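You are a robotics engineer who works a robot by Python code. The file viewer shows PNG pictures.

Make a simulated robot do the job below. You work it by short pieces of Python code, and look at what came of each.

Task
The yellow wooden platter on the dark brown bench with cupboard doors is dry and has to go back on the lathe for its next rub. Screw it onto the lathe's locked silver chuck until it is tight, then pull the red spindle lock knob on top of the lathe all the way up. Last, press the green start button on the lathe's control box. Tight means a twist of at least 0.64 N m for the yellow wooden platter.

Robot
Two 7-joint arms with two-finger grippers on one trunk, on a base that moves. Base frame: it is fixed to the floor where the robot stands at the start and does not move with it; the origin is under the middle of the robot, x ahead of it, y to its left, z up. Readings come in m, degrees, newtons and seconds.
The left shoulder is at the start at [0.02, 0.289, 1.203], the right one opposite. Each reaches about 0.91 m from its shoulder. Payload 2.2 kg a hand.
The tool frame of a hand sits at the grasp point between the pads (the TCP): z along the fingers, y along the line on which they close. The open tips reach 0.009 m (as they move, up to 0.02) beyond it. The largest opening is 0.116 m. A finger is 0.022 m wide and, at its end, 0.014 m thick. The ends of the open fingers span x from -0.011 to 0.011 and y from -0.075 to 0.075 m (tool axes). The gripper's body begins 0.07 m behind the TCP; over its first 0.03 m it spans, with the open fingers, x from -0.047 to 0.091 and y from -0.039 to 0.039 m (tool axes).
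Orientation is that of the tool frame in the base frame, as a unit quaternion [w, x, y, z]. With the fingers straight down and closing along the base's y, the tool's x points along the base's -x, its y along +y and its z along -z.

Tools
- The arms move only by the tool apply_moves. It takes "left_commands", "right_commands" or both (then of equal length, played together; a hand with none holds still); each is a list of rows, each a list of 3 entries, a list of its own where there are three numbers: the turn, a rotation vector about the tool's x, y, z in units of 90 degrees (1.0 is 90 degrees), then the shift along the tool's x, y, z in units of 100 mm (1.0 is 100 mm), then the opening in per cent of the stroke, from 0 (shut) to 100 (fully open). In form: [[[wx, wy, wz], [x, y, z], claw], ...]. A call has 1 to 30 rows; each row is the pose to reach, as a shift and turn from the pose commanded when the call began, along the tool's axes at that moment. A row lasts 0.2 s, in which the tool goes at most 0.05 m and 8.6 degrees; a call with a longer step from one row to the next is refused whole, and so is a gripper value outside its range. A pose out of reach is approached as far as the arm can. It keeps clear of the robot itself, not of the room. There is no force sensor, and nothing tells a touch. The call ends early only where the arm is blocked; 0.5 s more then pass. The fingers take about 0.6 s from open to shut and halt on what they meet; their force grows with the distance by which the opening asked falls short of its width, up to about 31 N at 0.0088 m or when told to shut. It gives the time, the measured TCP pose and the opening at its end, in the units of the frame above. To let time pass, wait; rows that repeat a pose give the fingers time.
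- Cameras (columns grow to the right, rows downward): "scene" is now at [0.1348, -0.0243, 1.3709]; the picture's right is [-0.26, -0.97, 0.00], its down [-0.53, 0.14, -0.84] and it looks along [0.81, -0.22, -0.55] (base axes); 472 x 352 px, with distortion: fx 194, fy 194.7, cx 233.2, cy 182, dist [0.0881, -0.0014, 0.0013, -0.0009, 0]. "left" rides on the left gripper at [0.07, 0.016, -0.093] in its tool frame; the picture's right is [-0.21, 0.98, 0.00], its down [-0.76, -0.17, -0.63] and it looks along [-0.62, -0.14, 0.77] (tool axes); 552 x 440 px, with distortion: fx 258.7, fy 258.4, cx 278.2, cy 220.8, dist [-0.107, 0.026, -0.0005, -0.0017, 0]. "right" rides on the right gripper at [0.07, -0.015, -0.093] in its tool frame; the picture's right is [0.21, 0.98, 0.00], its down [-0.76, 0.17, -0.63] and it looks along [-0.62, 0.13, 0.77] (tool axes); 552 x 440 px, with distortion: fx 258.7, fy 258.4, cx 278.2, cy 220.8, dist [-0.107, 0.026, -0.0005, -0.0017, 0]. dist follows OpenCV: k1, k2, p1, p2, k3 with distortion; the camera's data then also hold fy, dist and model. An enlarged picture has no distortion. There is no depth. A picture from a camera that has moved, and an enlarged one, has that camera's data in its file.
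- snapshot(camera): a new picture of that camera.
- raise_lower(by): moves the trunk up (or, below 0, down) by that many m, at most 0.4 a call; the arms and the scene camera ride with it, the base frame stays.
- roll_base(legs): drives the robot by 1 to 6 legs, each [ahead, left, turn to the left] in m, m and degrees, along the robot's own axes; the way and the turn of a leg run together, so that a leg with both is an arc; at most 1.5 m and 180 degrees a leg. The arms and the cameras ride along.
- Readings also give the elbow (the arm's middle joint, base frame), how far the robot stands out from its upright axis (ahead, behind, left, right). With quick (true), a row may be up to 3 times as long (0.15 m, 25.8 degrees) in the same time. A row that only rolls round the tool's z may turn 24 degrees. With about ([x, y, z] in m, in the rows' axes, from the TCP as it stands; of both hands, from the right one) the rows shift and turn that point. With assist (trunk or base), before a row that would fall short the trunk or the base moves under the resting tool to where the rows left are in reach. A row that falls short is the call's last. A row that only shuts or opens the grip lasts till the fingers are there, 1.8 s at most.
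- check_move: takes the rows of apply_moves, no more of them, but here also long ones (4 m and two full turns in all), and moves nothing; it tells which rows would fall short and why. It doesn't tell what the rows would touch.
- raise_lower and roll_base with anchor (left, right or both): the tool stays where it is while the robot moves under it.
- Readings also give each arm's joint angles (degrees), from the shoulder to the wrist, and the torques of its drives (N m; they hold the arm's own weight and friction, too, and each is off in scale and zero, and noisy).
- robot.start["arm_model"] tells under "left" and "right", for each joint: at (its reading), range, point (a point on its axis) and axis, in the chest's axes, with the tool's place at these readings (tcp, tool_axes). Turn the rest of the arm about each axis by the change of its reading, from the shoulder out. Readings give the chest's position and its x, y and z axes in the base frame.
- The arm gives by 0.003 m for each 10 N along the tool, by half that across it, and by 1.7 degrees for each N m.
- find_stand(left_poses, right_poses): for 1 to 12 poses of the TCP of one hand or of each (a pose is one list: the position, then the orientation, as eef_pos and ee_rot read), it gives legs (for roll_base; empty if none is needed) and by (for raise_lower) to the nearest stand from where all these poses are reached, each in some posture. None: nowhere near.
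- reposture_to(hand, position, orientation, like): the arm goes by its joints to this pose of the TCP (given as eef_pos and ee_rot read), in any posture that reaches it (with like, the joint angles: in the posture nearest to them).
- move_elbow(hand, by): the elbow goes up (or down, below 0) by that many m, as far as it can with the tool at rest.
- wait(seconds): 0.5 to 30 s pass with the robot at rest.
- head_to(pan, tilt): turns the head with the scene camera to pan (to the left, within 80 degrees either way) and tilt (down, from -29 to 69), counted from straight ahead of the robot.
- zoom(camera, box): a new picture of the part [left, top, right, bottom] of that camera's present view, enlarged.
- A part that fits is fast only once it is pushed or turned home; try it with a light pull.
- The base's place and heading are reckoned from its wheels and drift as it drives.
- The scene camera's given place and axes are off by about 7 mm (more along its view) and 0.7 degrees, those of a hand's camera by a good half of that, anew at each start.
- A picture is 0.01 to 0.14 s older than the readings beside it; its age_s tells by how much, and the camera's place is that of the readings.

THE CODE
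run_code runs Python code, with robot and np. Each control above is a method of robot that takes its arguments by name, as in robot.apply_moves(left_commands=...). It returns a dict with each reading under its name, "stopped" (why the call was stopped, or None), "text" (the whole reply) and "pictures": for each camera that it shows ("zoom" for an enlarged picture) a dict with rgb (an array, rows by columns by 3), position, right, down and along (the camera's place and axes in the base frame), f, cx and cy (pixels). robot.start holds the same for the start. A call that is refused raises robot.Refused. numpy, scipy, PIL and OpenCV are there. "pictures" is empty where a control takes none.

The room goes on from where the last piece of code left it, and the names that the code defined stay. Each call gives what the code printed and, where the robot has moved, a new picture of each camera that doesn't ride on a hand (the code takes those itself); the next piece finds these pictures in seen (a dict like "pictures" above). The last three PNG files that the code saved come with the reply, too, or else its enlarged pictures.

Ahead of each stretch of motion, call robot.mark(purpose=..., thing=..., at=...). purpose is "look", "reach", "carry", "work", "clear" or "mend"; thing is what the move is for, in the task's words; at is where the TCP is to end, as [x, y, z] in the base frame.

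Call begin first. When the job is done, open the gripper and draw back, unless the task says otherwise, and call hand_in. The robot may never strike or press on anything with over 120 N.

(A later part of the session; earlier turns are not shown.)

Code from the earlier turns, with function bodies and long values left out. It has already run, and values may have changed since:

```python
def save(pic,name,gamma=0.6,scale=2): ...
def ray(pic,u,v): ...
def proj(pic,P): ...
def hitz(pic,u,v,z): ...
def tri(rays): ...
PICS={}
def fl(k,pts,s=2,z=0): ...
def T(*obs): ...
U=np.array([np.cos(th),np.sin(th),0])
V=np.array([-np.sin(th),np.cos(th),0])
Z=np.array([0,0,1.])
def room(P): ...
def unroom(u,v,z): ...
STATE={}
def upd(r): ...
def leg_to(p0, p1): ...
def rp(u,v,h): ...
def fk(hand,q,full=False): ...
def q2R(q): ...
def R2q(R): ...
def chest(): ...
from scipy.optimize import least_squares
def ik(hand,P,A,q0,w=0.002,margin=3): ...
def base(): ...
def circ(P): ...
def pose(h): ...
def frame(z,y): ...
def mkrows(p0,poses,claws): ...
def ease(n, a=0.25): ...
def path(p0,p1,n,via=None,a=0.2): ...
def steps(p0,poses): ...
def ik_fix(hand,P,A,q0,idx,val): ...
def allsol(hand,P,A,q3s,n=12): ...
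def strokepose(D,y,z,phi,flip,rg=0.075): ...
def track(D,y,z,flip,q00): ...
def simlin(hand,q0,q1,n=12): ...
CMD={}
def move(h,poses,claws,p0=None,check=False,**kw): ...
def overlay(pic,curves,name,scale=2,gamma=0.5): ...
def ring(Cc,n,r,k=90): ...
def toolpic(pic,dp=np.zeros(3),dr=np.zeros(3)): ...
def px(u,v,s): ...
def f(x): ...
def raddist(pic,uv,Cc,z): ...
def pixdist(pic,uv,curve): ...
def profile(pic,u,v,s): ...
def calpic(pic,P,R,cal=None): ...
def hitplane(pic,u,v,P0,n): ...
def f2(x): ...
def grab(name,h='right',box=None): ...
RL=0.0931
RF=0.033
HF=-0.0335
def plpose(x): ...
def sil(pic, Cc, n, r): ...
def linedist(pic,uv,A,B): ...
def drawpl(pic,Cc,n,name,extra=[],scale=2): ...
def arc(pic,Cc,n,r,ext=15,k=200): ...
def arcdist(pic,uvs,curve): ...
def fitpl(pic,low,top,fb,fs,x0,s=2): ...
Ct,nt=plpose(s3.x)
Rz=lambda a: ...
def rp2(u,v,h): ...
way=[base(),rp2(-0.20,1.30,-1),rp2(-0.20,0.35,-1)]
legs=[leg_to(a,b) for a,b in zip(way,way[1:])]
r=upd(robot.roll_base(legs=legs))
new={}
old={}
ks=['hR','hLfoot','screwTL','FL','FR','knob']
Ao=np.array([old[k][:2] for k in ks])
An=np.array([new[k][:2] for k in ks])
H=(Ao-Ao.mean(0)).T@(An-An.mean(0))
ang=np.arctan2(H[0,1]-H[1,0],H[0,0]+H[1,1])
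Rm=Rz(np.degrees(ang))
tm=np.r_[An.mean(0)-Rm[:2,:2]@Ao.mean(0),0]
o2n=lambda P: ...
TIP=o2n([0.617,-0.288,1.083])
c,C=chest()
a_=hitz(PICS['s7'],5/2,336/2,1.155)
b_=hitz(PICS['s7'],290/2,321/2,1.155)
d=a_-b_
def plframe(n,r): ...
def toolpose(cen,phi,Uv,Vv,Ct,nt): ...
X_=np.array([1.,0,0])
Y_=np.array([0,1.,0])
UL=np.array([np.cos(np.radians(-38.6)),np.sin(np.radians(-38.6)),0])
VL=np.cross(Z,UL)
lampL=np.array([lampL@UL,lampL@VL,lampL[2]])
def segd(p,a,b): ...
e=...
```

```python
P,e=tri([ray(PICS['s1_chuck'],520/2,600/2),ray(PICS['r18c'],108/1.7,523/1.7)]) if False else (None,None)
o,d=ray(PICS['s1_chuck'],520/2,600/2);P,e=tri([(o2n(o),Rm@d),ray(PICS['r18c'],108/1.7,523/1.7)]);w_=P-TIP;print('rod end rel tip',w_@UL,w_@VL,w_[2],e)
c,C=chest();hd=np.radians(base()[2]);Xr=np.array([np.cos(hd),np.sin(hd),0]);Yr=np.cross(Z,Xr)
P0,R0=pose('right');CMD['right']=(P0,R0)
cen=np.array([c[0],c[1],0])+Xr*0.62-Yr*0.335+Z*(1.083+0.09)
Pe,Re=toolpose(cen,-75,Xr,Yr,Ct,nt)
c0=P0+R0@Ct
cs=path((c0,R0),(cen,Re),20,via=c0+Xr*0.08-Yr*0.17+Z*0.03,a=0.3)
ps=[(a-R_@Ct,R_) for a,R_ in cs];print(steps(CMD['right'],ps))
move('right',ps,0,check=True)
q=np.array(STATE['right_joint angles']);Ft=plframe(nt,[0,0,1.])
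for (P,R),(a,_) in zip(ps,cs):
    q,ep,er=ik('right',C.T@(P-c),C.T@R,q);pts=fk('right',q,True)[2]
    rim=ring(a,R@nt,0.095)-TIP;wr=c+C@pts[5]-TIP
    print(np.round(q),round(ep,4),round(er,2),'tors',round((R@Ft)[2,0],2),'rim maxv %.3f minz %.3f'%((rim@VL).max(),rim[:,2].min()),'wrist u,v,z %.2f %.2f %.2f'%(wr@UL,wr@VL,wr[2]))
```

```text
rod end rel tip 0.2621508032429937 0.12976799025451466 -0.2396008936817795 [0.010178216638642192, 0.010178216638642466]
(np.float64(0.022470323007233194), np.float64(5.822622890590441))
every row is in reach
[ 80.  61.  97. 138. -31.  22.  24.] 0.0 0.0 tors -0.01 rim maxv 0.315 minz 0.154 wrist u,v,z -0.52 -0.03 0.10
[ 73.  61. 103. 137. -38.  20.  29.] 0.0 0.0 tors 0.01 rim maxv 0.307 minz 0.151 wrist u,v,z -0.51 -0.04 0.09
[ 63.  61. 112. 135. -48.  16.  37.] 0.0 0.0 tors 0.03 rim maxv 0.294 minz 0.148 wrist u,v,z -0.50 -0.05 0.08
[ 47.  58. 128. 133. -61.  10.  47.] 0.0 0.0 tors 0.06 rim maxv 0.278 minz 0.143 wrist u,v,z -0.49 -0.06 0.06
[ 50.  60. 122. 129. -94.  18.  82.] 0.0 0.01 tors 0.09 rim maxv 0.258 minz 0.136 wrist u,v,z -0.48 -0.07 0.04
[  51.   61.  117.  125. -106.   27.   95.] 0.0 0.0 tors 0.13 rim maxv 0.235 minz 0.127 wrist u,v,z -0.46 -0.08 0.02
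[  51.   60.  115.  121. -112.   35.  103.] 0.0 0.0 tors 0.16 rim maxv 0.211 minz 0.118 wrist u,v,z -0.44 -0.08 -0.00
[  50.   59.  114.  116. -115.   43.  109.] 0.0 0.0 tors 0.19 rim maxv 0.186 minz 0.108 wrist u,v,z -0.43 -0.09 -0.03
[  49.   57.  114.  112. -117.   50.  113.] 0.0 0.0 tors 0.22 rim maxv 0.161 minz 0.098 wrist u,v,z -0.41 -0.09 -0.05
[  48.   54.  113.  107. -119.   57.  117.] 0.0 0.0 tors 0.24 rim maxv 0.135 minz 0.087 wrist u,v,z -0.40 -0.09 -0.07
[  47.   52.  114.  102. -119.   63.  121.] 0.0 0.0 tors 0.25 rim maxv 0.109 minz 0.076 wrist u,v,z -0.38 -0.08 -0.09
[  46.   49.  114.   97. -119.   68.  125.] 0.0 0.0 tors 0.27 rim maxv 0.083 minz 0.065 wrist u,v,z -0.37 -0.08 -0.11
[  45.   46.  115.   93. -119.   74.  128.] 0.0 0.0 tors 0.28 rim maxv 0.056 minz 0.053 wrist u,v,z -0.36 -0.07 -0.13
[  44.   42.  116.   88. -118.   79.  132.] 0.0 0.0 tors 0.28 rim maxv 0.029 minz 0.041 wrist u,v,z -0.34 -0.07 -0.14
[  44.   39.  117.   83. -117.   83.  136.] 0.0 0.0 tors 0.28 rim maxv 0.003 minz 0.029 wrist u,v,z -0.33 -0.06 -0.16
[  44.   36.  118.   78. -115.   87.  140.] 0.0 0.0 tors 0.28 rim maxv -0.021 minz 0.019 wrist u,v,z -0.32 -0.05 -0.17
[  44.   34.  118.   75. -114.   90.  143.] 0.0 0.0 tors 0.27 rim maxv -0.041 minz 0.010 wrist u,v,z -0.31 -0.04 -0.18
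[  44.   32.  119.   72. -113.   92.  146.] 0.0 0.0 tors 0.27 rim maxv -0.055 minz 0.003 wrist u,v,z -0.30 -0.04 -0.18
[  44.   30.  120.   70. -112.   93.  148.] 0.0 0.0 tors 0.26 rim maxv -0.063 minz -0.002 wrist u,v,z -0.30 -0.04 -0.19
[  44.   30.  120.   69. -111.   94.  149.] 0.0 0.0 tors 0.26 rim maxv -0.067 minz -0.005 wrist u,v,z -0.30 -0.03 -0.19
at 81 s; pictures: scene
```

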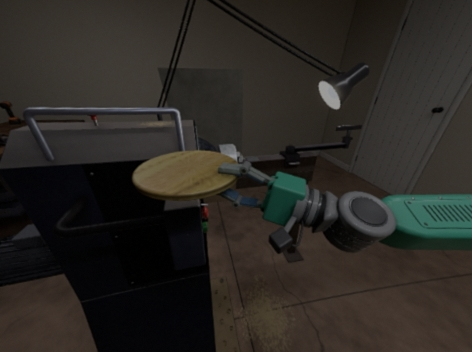

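```python
r=move('right',ps,0)
grab('r19',box=[150,0,420,280]);grab('s8','scene')
save(PICS['r19'],'a.png',gamma=0.45);save(PICS['s8'],'b.png')
```

```text
t 85.6 stopped None {} | pos [ 0.2938 -0.1309  1.0916] err [-0.0025 -0.0038 -0.0001] rot err [ 0.48  0.03 -0.28] gap 0.0237 
 q [41.8, 30.1, 123.2, 71.8, -112.5, 91.6, 148.4] tau [23.44, 4.46, 9.75, 7.69, -1.04, 0.62, -0.07] elbow [-0.0592, -0.0263, 0.9684]
at 86 s; pictures: scene, a.png, b.png
```

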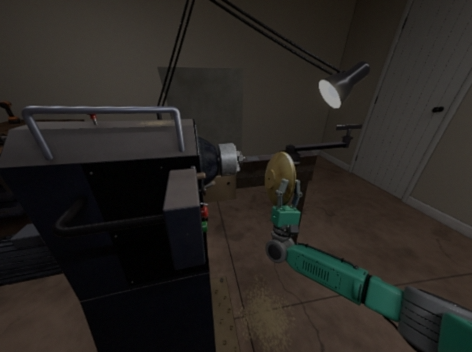

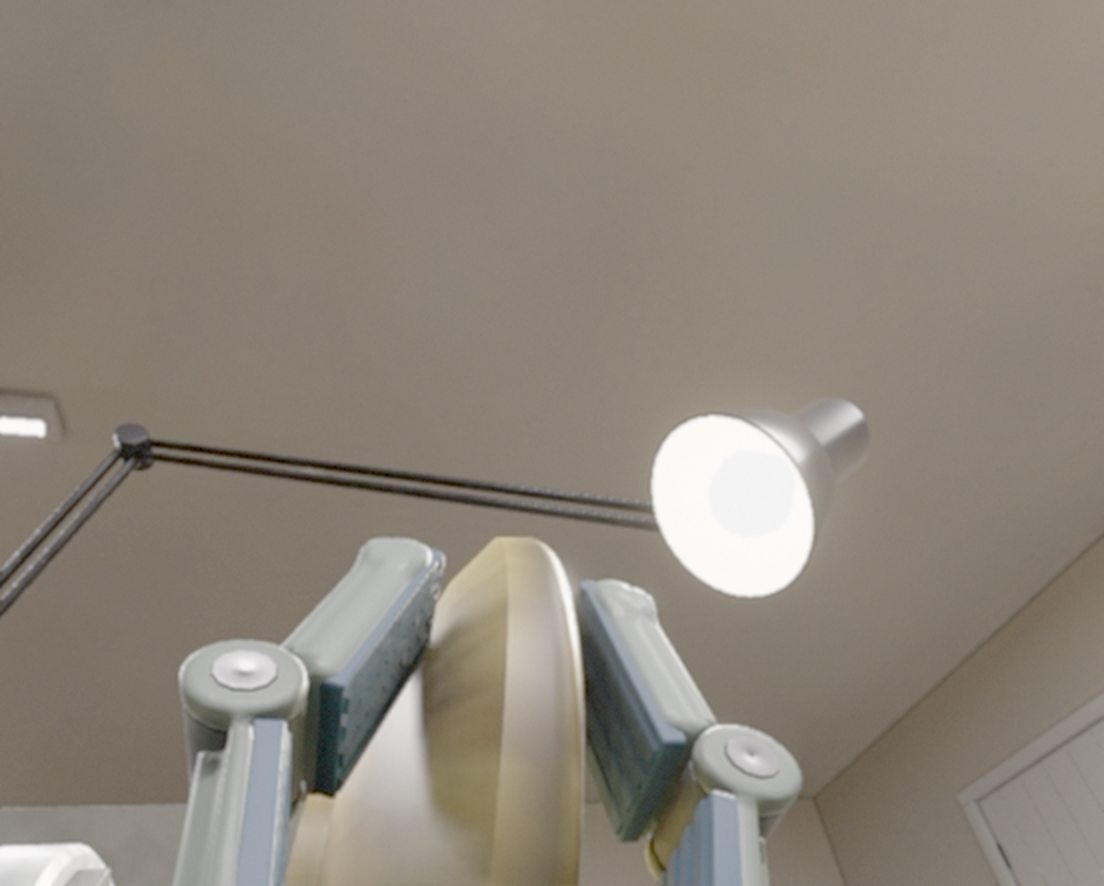

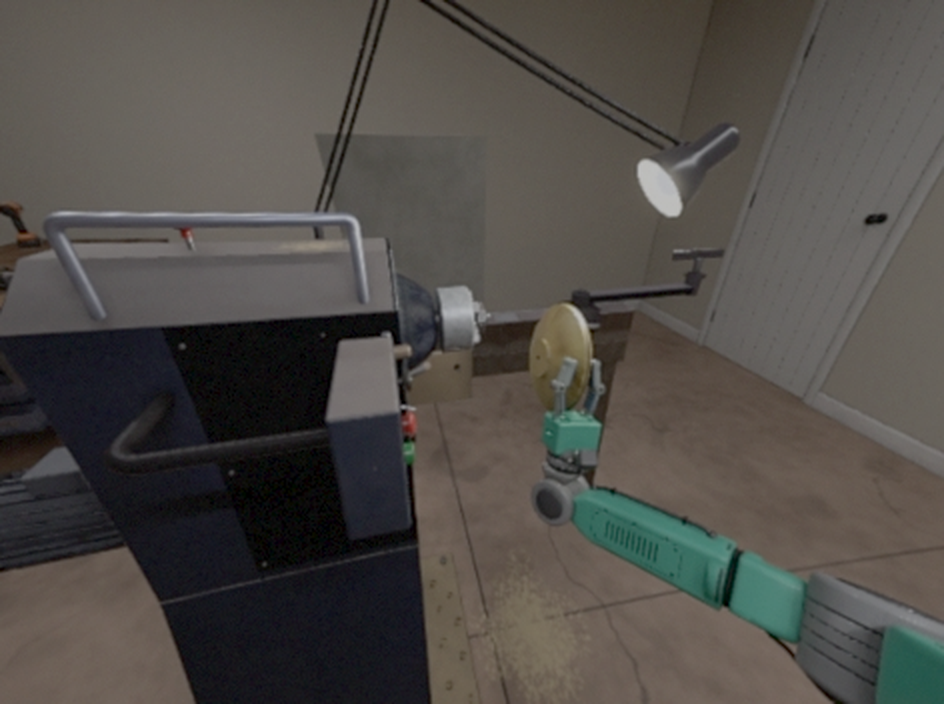

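```python
grab('s8z','scene',box=[245,142,325,232]);grab('r20','right');grab('l8','left')
save(PICS['s8z'],'a.png');save(PICS['r20'],'b.png',scale=1.7);save(PICS['l8'],'c.png',scale=1.7)
```

```text
at 86 s; pictures: a.png, b.png, c.png
```

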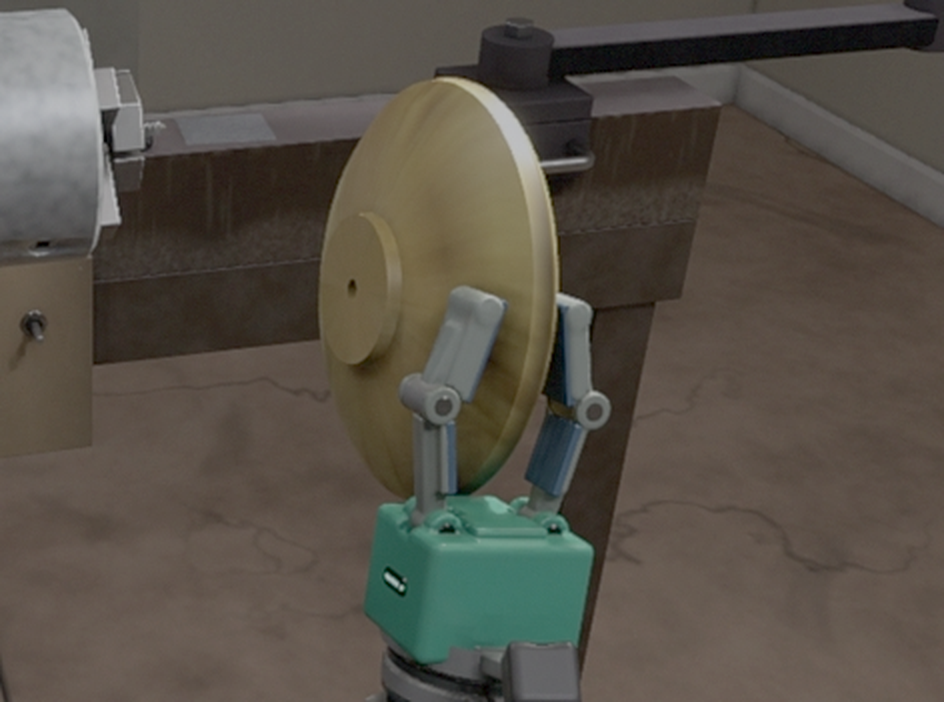

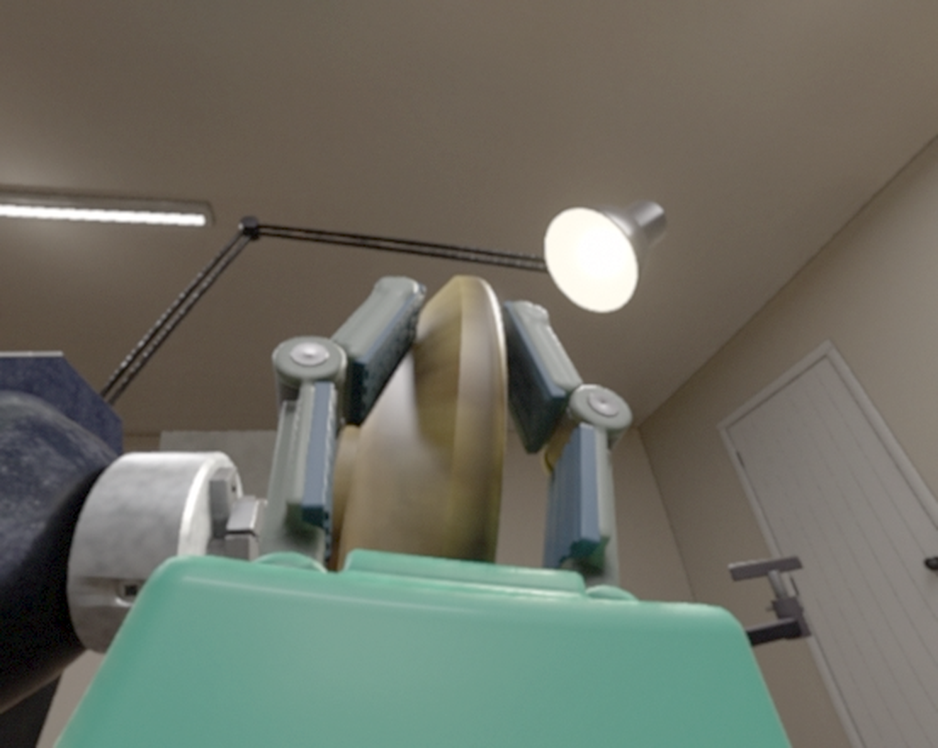

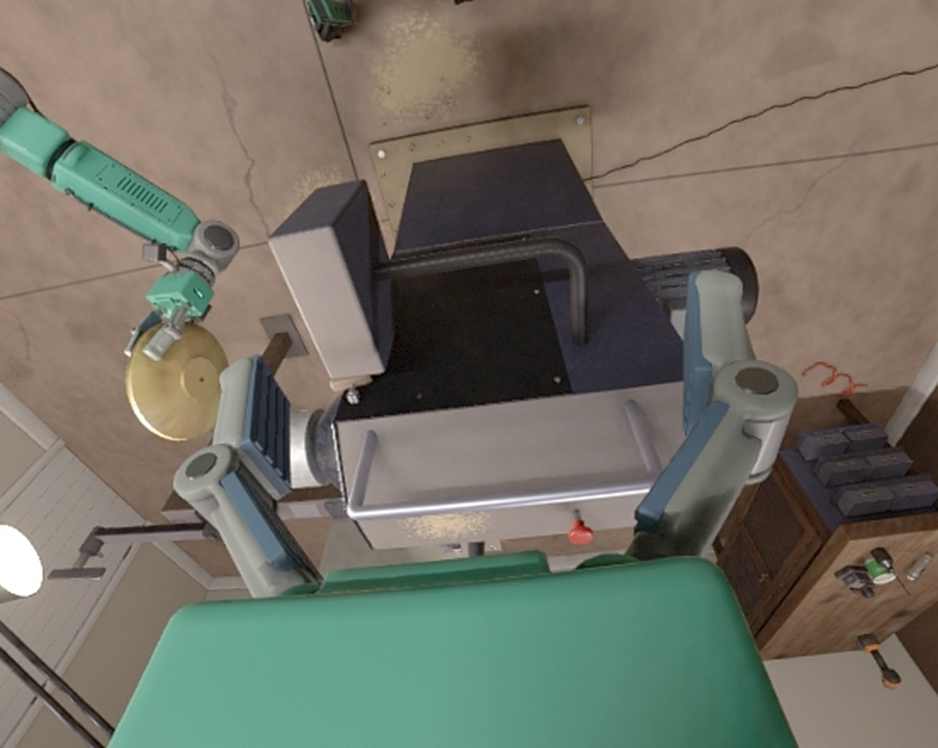

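```python
grab('l8z','left',box=[58,178,150,266]);grab('s8c','scene',box=[205,135,265,180]);grab('r20z','right',box=[25,150,315,390])
save(PICS['l8z'],'a.png',gamma=0.7);save(PICS['s8c'],'b.png',gamma=0.7);save(PICS['r20z'],'c.png',gamma=0.7)
print(STATE['t'])
```

```text
85.6
at 86 s; pictures: a.png, b.png, c.png
```

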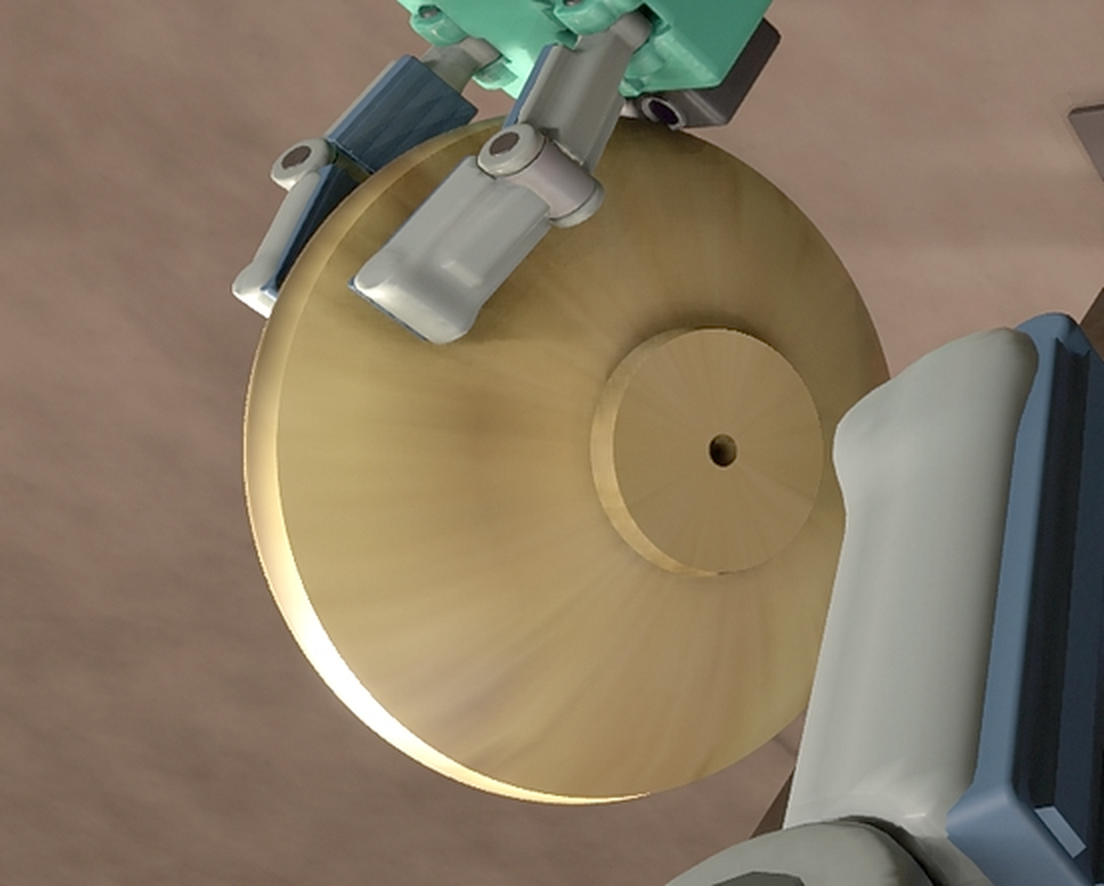

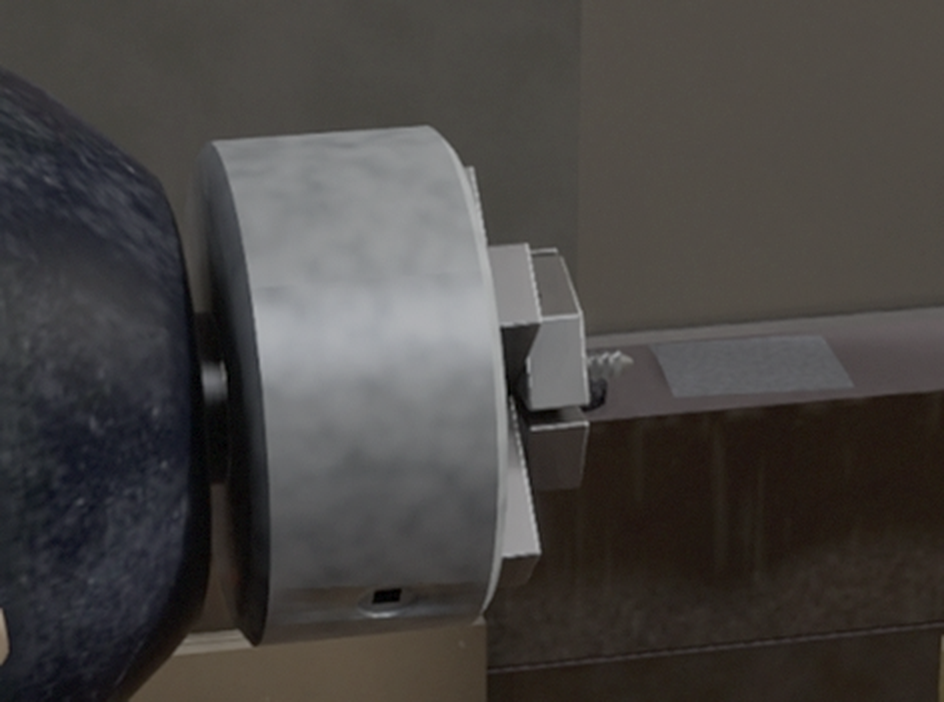

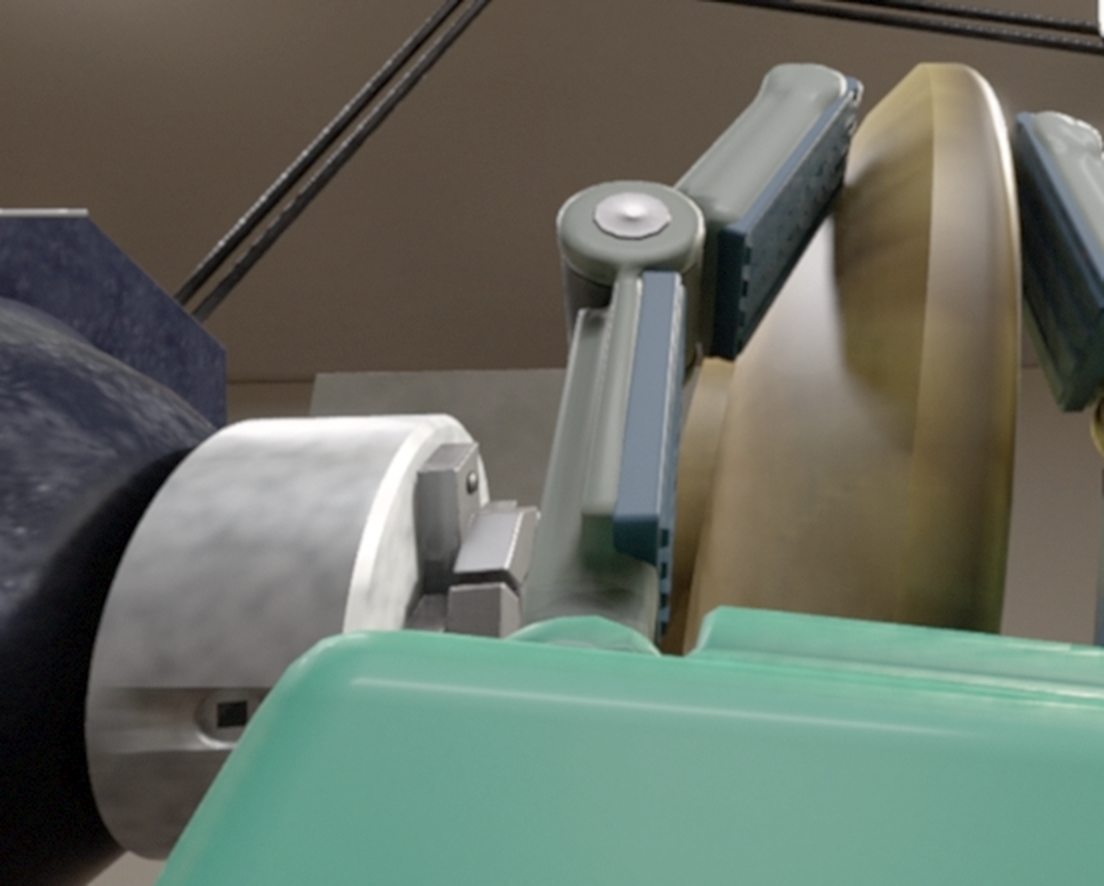

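```python
P19,R19=pose('right')
pl_l=dict(low=[(292,310),(276,440),(295,570),(345,665),(430,750),(540,793),(640,796),(720,768),(790,720),(885,365),(850,275),(780,185),(700,135)],
          foot=[(612,450),(640,365),(715,328),(790,365),(823,450),(800,530),(735,572),(650,540)],hole=(722,450))
pl_s=dict(low=[(440,79),(490,120),(520,185),(535,280),(525,370),(495,440),(390,103),(340,180),(320,270),(327,390),(365,470)],
          foot=[(358,213),(380,245),(387,290),(378,340),(352,363),(325,325),(322,265),(335,228)],hole=(352,288))
pl_r=dict(low=[(925,65),(931,130),(928,260),(917,420),(900,610)],foot=[(703,360),(680,440)])
def Pl(x):
    n=-VL+x[3]*UL+x[4]*Z;return np.array(x[:3]),n/np.linalg.norm(n)
def plres(pic,ob,Cc,n,s=2,RLx=None,RFx=None,HFx=None):
    rl=RLx or RL;rf=RFx or RF;hf=HFx or HF
    res=[pixdist(pic,px(u,v,s),ring(Cc,n,rl,180)) for u,v in ob['low']]
    res+=[pixdist(pic,px(u,v,s),ring(Cc+n*hf,n,rf,120)) for u,v in ob['foot']]
    if 'hole' in ob: res+=list(2*(proj(pic,Cc+n*hf)[0]-px(*ob['hole'],s)))
    return res
H,e=T(('l8z',722,450,2),('s8z',352,288,2));print('hole',H,e,'tool',R19.T@(H-P19))
x0=np.r_[H-VL*0.0335,0,0]
for k,ob in (('l8z',pl_l),('s8z',pl_s)):
    s_=least_squares(lambda x:plres(PICS[k],ob,*Pl(x)),x0,x_scale=[.001]*3+[.01]*2);Cc,n=Pl(s_.x)
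    print(k,s_.x,'rms',s_.fun.std().round(2),'tool C',R19.T@(Cc-P19),'tool n',R19.T@n,'hole',Cc+n*HF)
s_=least_squares(lambda x:plres(PICS['l8z'],pl_l,*Pl(x),RFx=x[5],HFx=x[6]),np.r_[x0,RF,HF],x_scale=[.001]*3+[.01]*2+[.001]*2);print(s_.x,s_.fun.std())
Cc,n=Pl(s_.x);drawpl(PICS['l8z'],Cc,n,'a.png')
W20=calpic(PICS['r20z'],P19,R19);drawpl(W20,Cc,n,'b.png')
K,e=tri([ray(W20,*px(231,712,2)),ray(PICS['s8c'],*px(387,596,2))]);print('key hole',K,e,[(K-TIP)@a for a in(UL,VL,Z)])
```

```text
hole [ 0.3797 -0.1566  1.0689] [0.0013550609918240736, 0.0013550609918240245] tool [-0.0885 -0.0266 -0.0047]
l8z [ 0.3601 -0.1809  1.0661  0.0392 -0.1765] rms 1.54 tool C [-0.0867  0.0046 -0.0021] tool n [-0.0093  0.9999  0.0106] hole [ 0.3797 -0.1543  1.0719]
s8z [ 0.3697 -0.1956  1.0547  0.0722 -0.1736] rms 1.57 tool C [-0.1053  0.0125 -0.0074] tool n [-0.0397  0.999   0.022 ] hole [ 0.3884 -0.1684  1.0605]
[ 0.3609 -0.1739  1.0714  0.0284 -0.1622  0.0329 -0.031 ] 0.8953334299168952
key hole [ 0.5233 -0.1174  1.0644] [0.005652846453265406, 0.005652846453265565] [np.float64(-0.07033427977668441), np.float64(0.08208323040902768), np.float64(-0.018649819551999514)]
at 86 s; pictures: a.png, b.png
```

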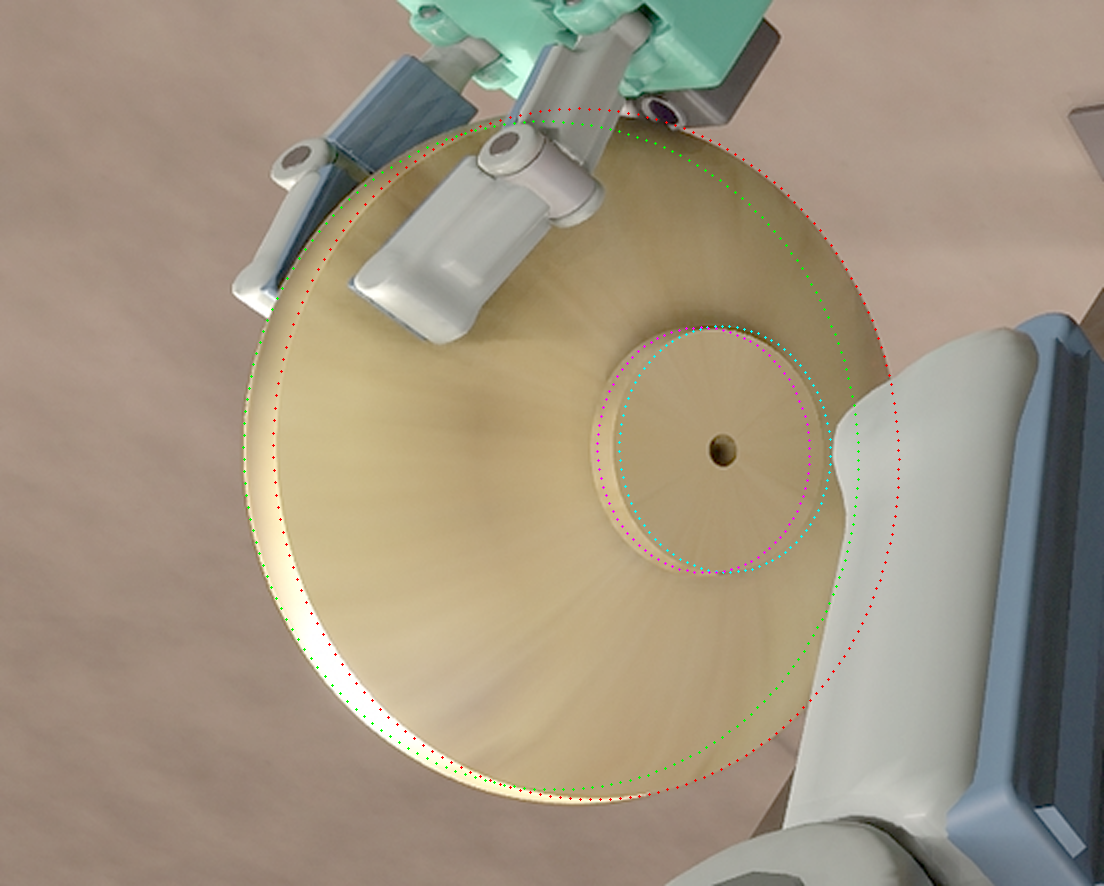

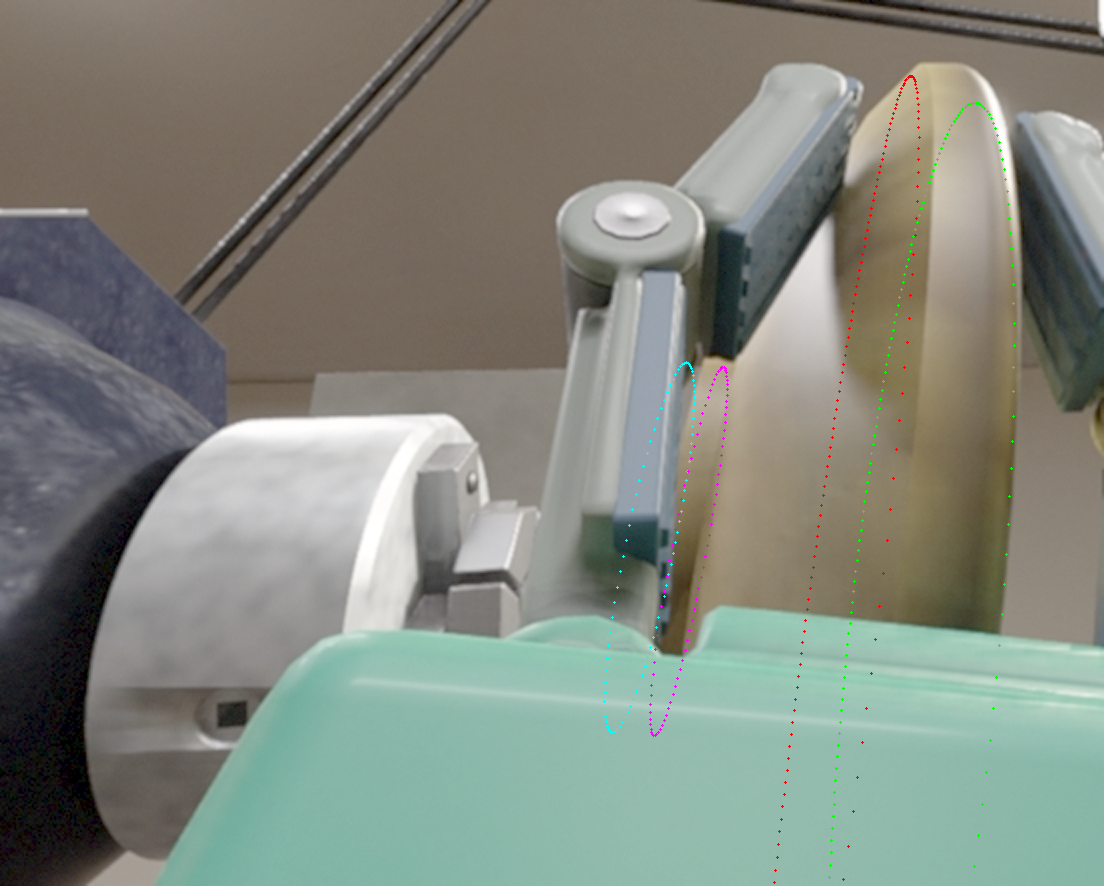

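```python
def axis_of(x): 
    a=VL+x[3]*UL+x[4]*Z;return np.array(x[:3]),a/np.linalg.norm(a)
def chuckres(pic,ob,Tp,a,rb,hb,s):
    # Tp tip, a axis toward the headstock; rb body radius, hb distance of the body's back face
    res=[]
    if 'tip' in ob: res+=list(proj(pic,Tp)[0]-px(*ob['tip'],s))
    S=sil(pic,Tp+a*0.06,a,rb)
    for u,v in ob.get('sil',[]): res.append(min((linedist(pic,px(u,v,s),p,p+a*0.03) for p in S),key=abs))
    res+=[pixdist(pic,px(u,v,s),ring(Tp+a*hb,a,rb,180)) for u,v in ob.get('back',[])]
    return res
ob_s8=dict(tip=(633,359),sil=[(220,141),(425,126),(262,645),(470,617)],back=[(232,200),(255,330),(268,480),(268,590)])
ob_r20=dict(sil=[(245,420),(435,414)],back=[(190,452),(130,540),(95,650),(87,750),(110,835)])
def f(x):
    Tp,a=axis_of(x);return chuckres(PICS['s8c'],ob_s8,Tp,a,x[5],x[6],2)+chuckres(W20,ob_r20,Tp,a,x[5],x[6],2)+[x[3]/0.02,x[4]/0.01]
s_=least_squares(f,np.r_[TIP-0.02*UL,0,0,0.052,0.095],x_scale=[.001]*3+[.01]*2+[.001]*2);print(s_.x,s_.fun.round(1))
TIP2,AX=axis_of(s_.x);print([(TIP2-TIP)@a for a in(UL,VL,Z)],np.degrees(np.arctan2(AX[1],AX[0])))
# the same from the first stand
ob_r0=dict(tip=(200,264),sil=[(495,207),(625,305),(232,551),(380,646)],back=[(634,350),(590,455),(510,555),(420,636)])
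ob_l0=dict(tip=(182,300),sil=[(425,149),(605,202),(285,551),(385,574)],back=[(590,215),(545,280),(520,340)])
def f(x):
    a=V+x[3]*U+x[4]*Z;a/=np.linalg.norm(a);Tp=x[:3]
    return chuckres(PICS['r0_chuck'],ob_r0,Tp,a,x[5],x[6],1.7)+chuckres(PICS['l0_chuck'],ob_l0,Tp,a,x[5],x[6],1.7)+[x[3]/0.02,x[4]/0.01]
s_=least_squares(f,[0.617,-0.288,1.083,0,0,0.052,0.095],x_scale=[.001]*3+[.01]*2+[.001]*2);print(s_.x,s_.fun.round(1))
```

```text
[ 0.5158 -0.1977  1.0991 -0.0232 -0.0133  0.0607  0.089 ] [-0.2 -1.8  0.  -0.7 -2.3  0.1  5.5 -5.3 -3.4  8.1  0.6  0.1 -1.1 -0.8
  0.4  1.3  3.5 -1.2 -1.3]
[np.float64(-0.026067684884274727), np.float64(0.014643908982301463), np.float64(0.016103202174156506)] 52.72906420120138
[ 0.6168 -0.2899  1.0835  0.0224 -0.0053  0.0645  0.1072] [ 0.8 -1.3  0.9  0.5  1.1  2.3  0.4 -2.7  0.4  0.8 -0.2  1.2 -0.4 -0.2
 -1.3 -2.2  1.2  0.9 -0.7  1.1 -0.5]
at 86 s; pictures: none, as the robot has not moved
```

```python
TIP=TIP-0.02*UL+0.008*VL
goal=TIP-0.615*UL+0.235*VL
leg=leg_to(base(),(goal[0],goal[1],-38.3));print(leg)
robot.mark(purpose="carry",thing="yellow wooden platter",at=[float(x) for x in TIP-0.08*UL-0.03*VL+0.02*Z])
robot.head_to(pan=-25,tilt=30)
r=upd(robot.roll_base(legs=[leg]));print(r['text']);CMD['right']=None
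grab('s9','scene');grab('l9','left');grab('r21','right')
save(PICS['s9'],'a.png');save(PICS['l9'],'b.png',scale=1.7);save(PICS['r21'],'c.png',scale=1.7)
```

```text
[0.22736806962391454, 0.01358864212790941, -3.5]
t: 89.1
left_eef_pos: [0.6373, 0.2338, 1.4844]
left_ee_rot: [0.0, 0.329, 0.944, 0.0]
left_finger_gap: 0.1143
left_joint angles: [159.4, 9.3, 43.4, 55.5, -22.6, -113.4, 30.6]
left_joint torques: [19.44, 2.52, 1.64, -7.77, -0.31, 0.06, -0.04]
left_elbow: [0.5191, 0.5138, 1.5344]
right_eef_pos: [0.4455, -0.2714, 1.0917]
right_ee_rot: [0.33, 0.093, -0.127, 0.931]
right_finger_gap: 0.0232
right_joint angles: [42.1, 30.1, 123.0, 71.3, -112.9, 92.0, 148.7]
right_joint torques: [23.87, 4.3, 9.63, 7.34, -0.95, 0.59, -0.01]
right_elbow: [0.0992, -0.1476, 0.9696]
trunk travel left (down, up): [-0.346, 0.144]
robot x, y, heading: [0.1805, 0.3611, -38.5]
stands out: [0.626, 0.302, 0.407, 0.534]
chest position: [0.1834, 0.3553, 1.2013]
chest axes: [[0.7836, -0.6212, -0.0045], [0.6212, 0.7836, 0.0017], [0.0025, -0.0041, 1.0]]
head pan, tilt: [-25.0, 30.0]
at 89 s; pictures: scene, a.png, b.png, c.png
```

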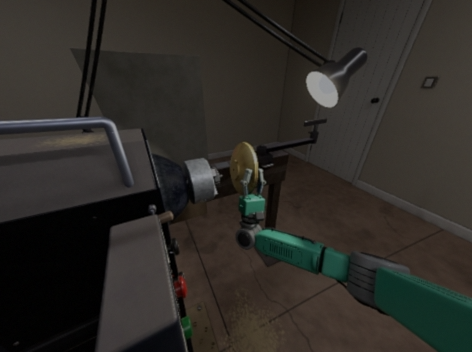

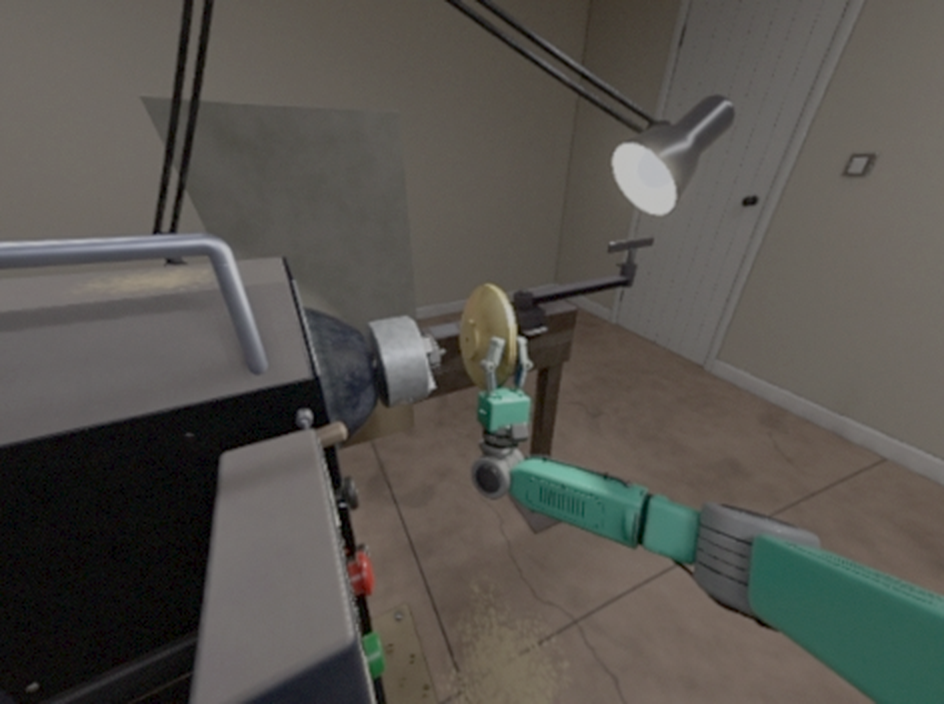

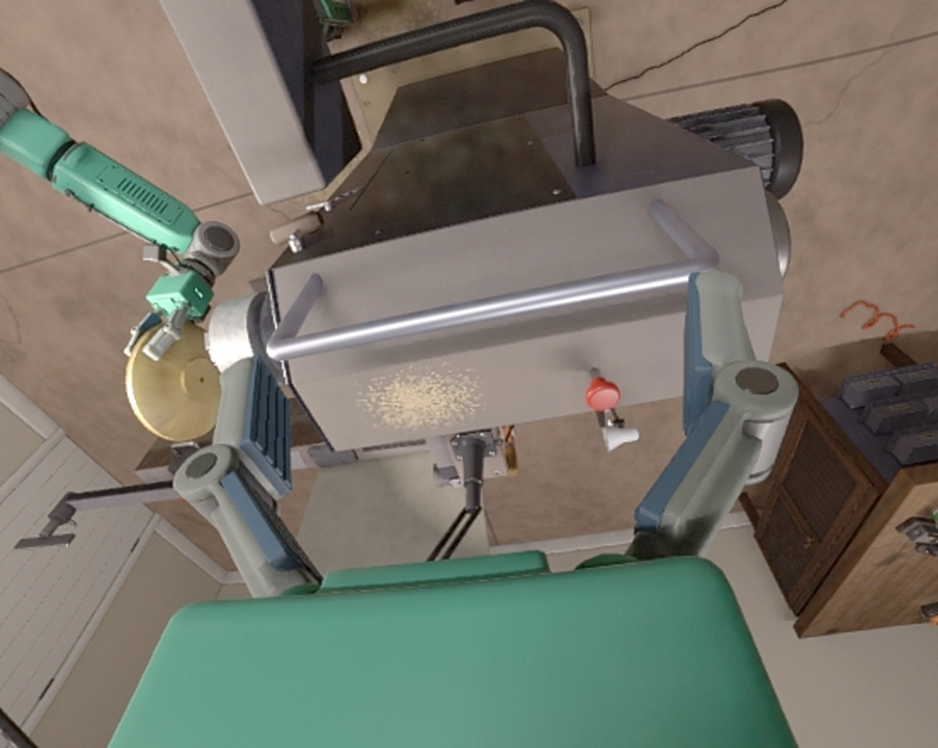

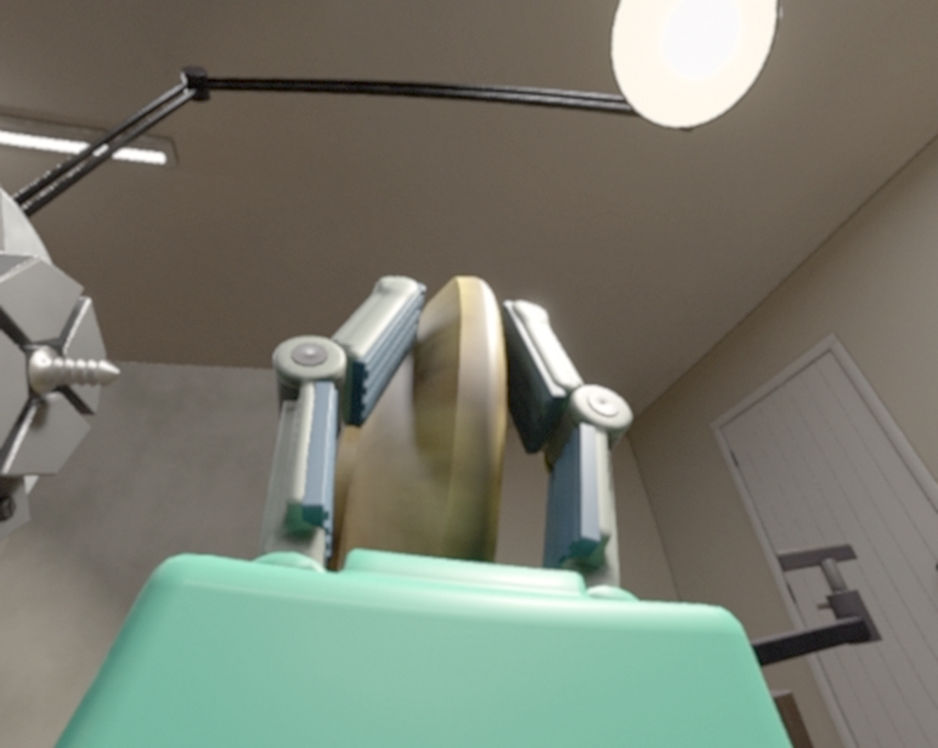

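```python
grab('s9z','scene',box=[180,135,275,207]);grab('l9z','left',box=[68,168,175,262]);grab('r21z','right',box=[0,140,130,290]);grab('r21p','right',box=[150,150,380,340])
save(PICS['s9z'],'a.png',gamma=0.7);save(PICS['l9z'],'b.png',gamma=0.7);save(PICS['r21z'],'c.png',gamma=0.7)
```

```text
at 89 s; pictures: a.png, b.png, c.png
```

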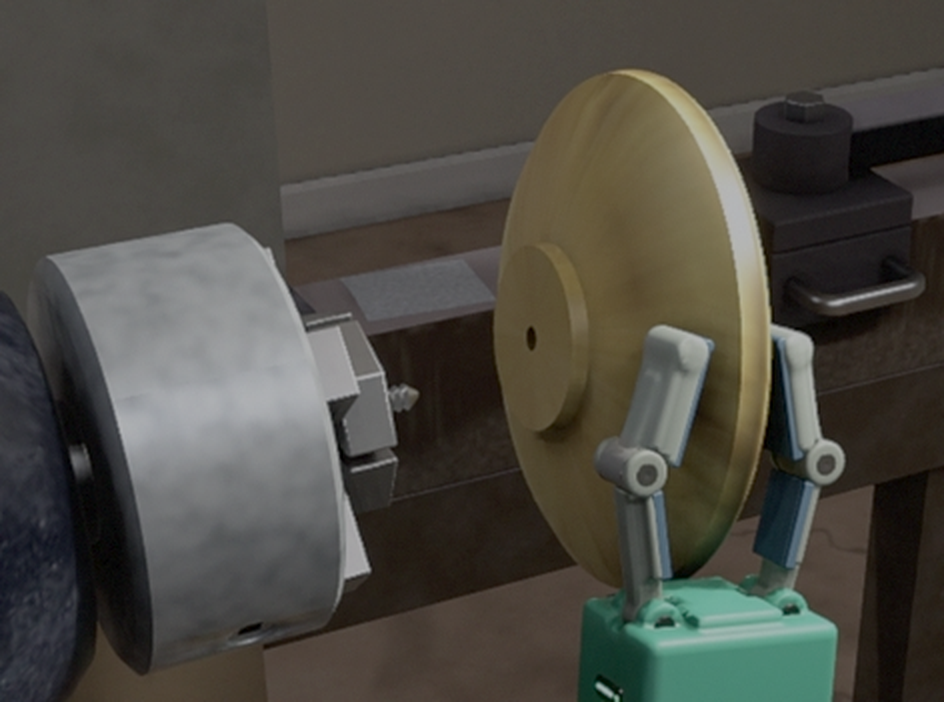

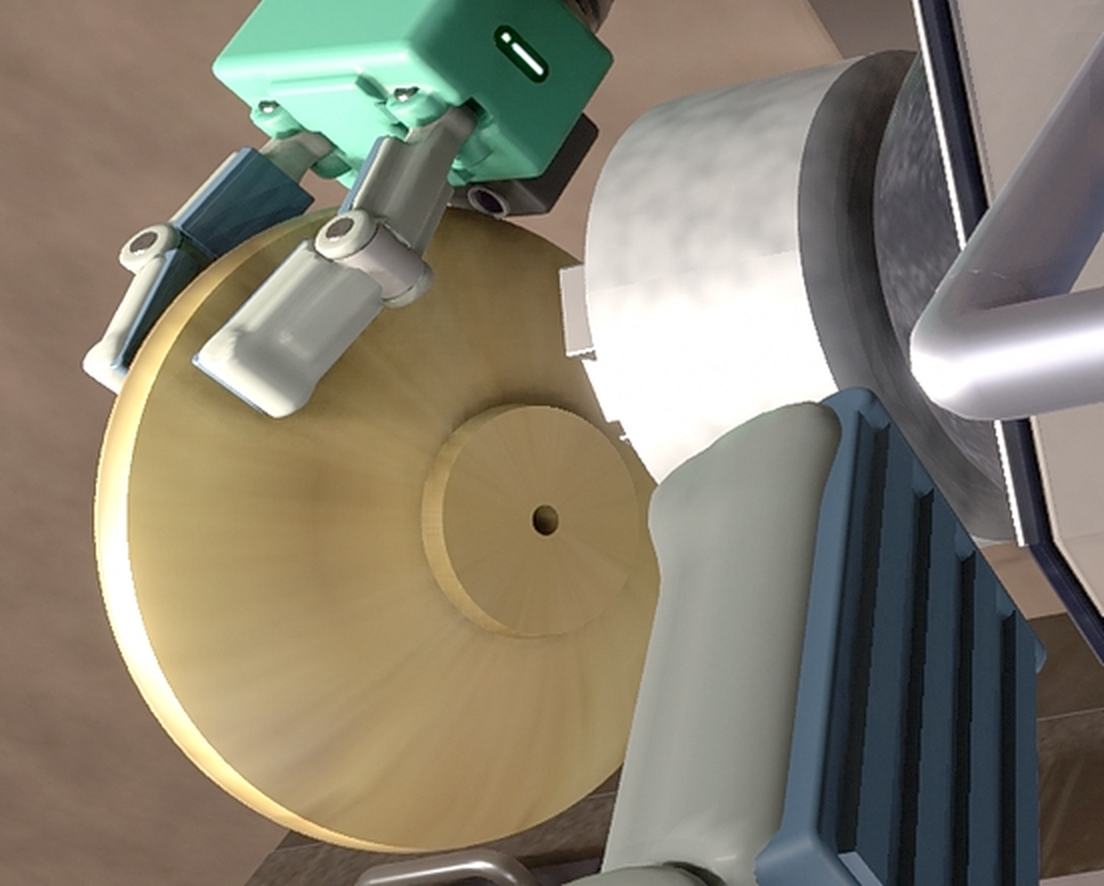

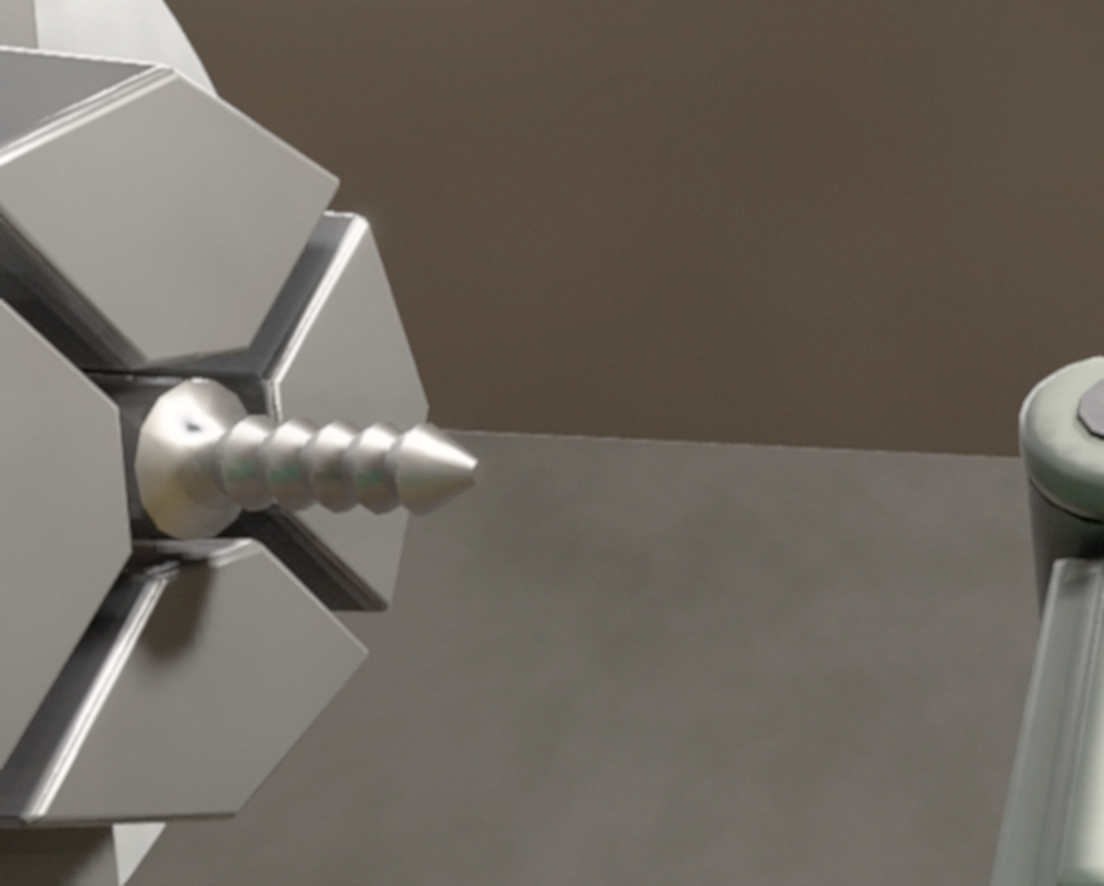

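```python
save(PICS['r21p'],'a.png',gamma=0.7)
```

```text
at 89 s; pictures: a.png
```

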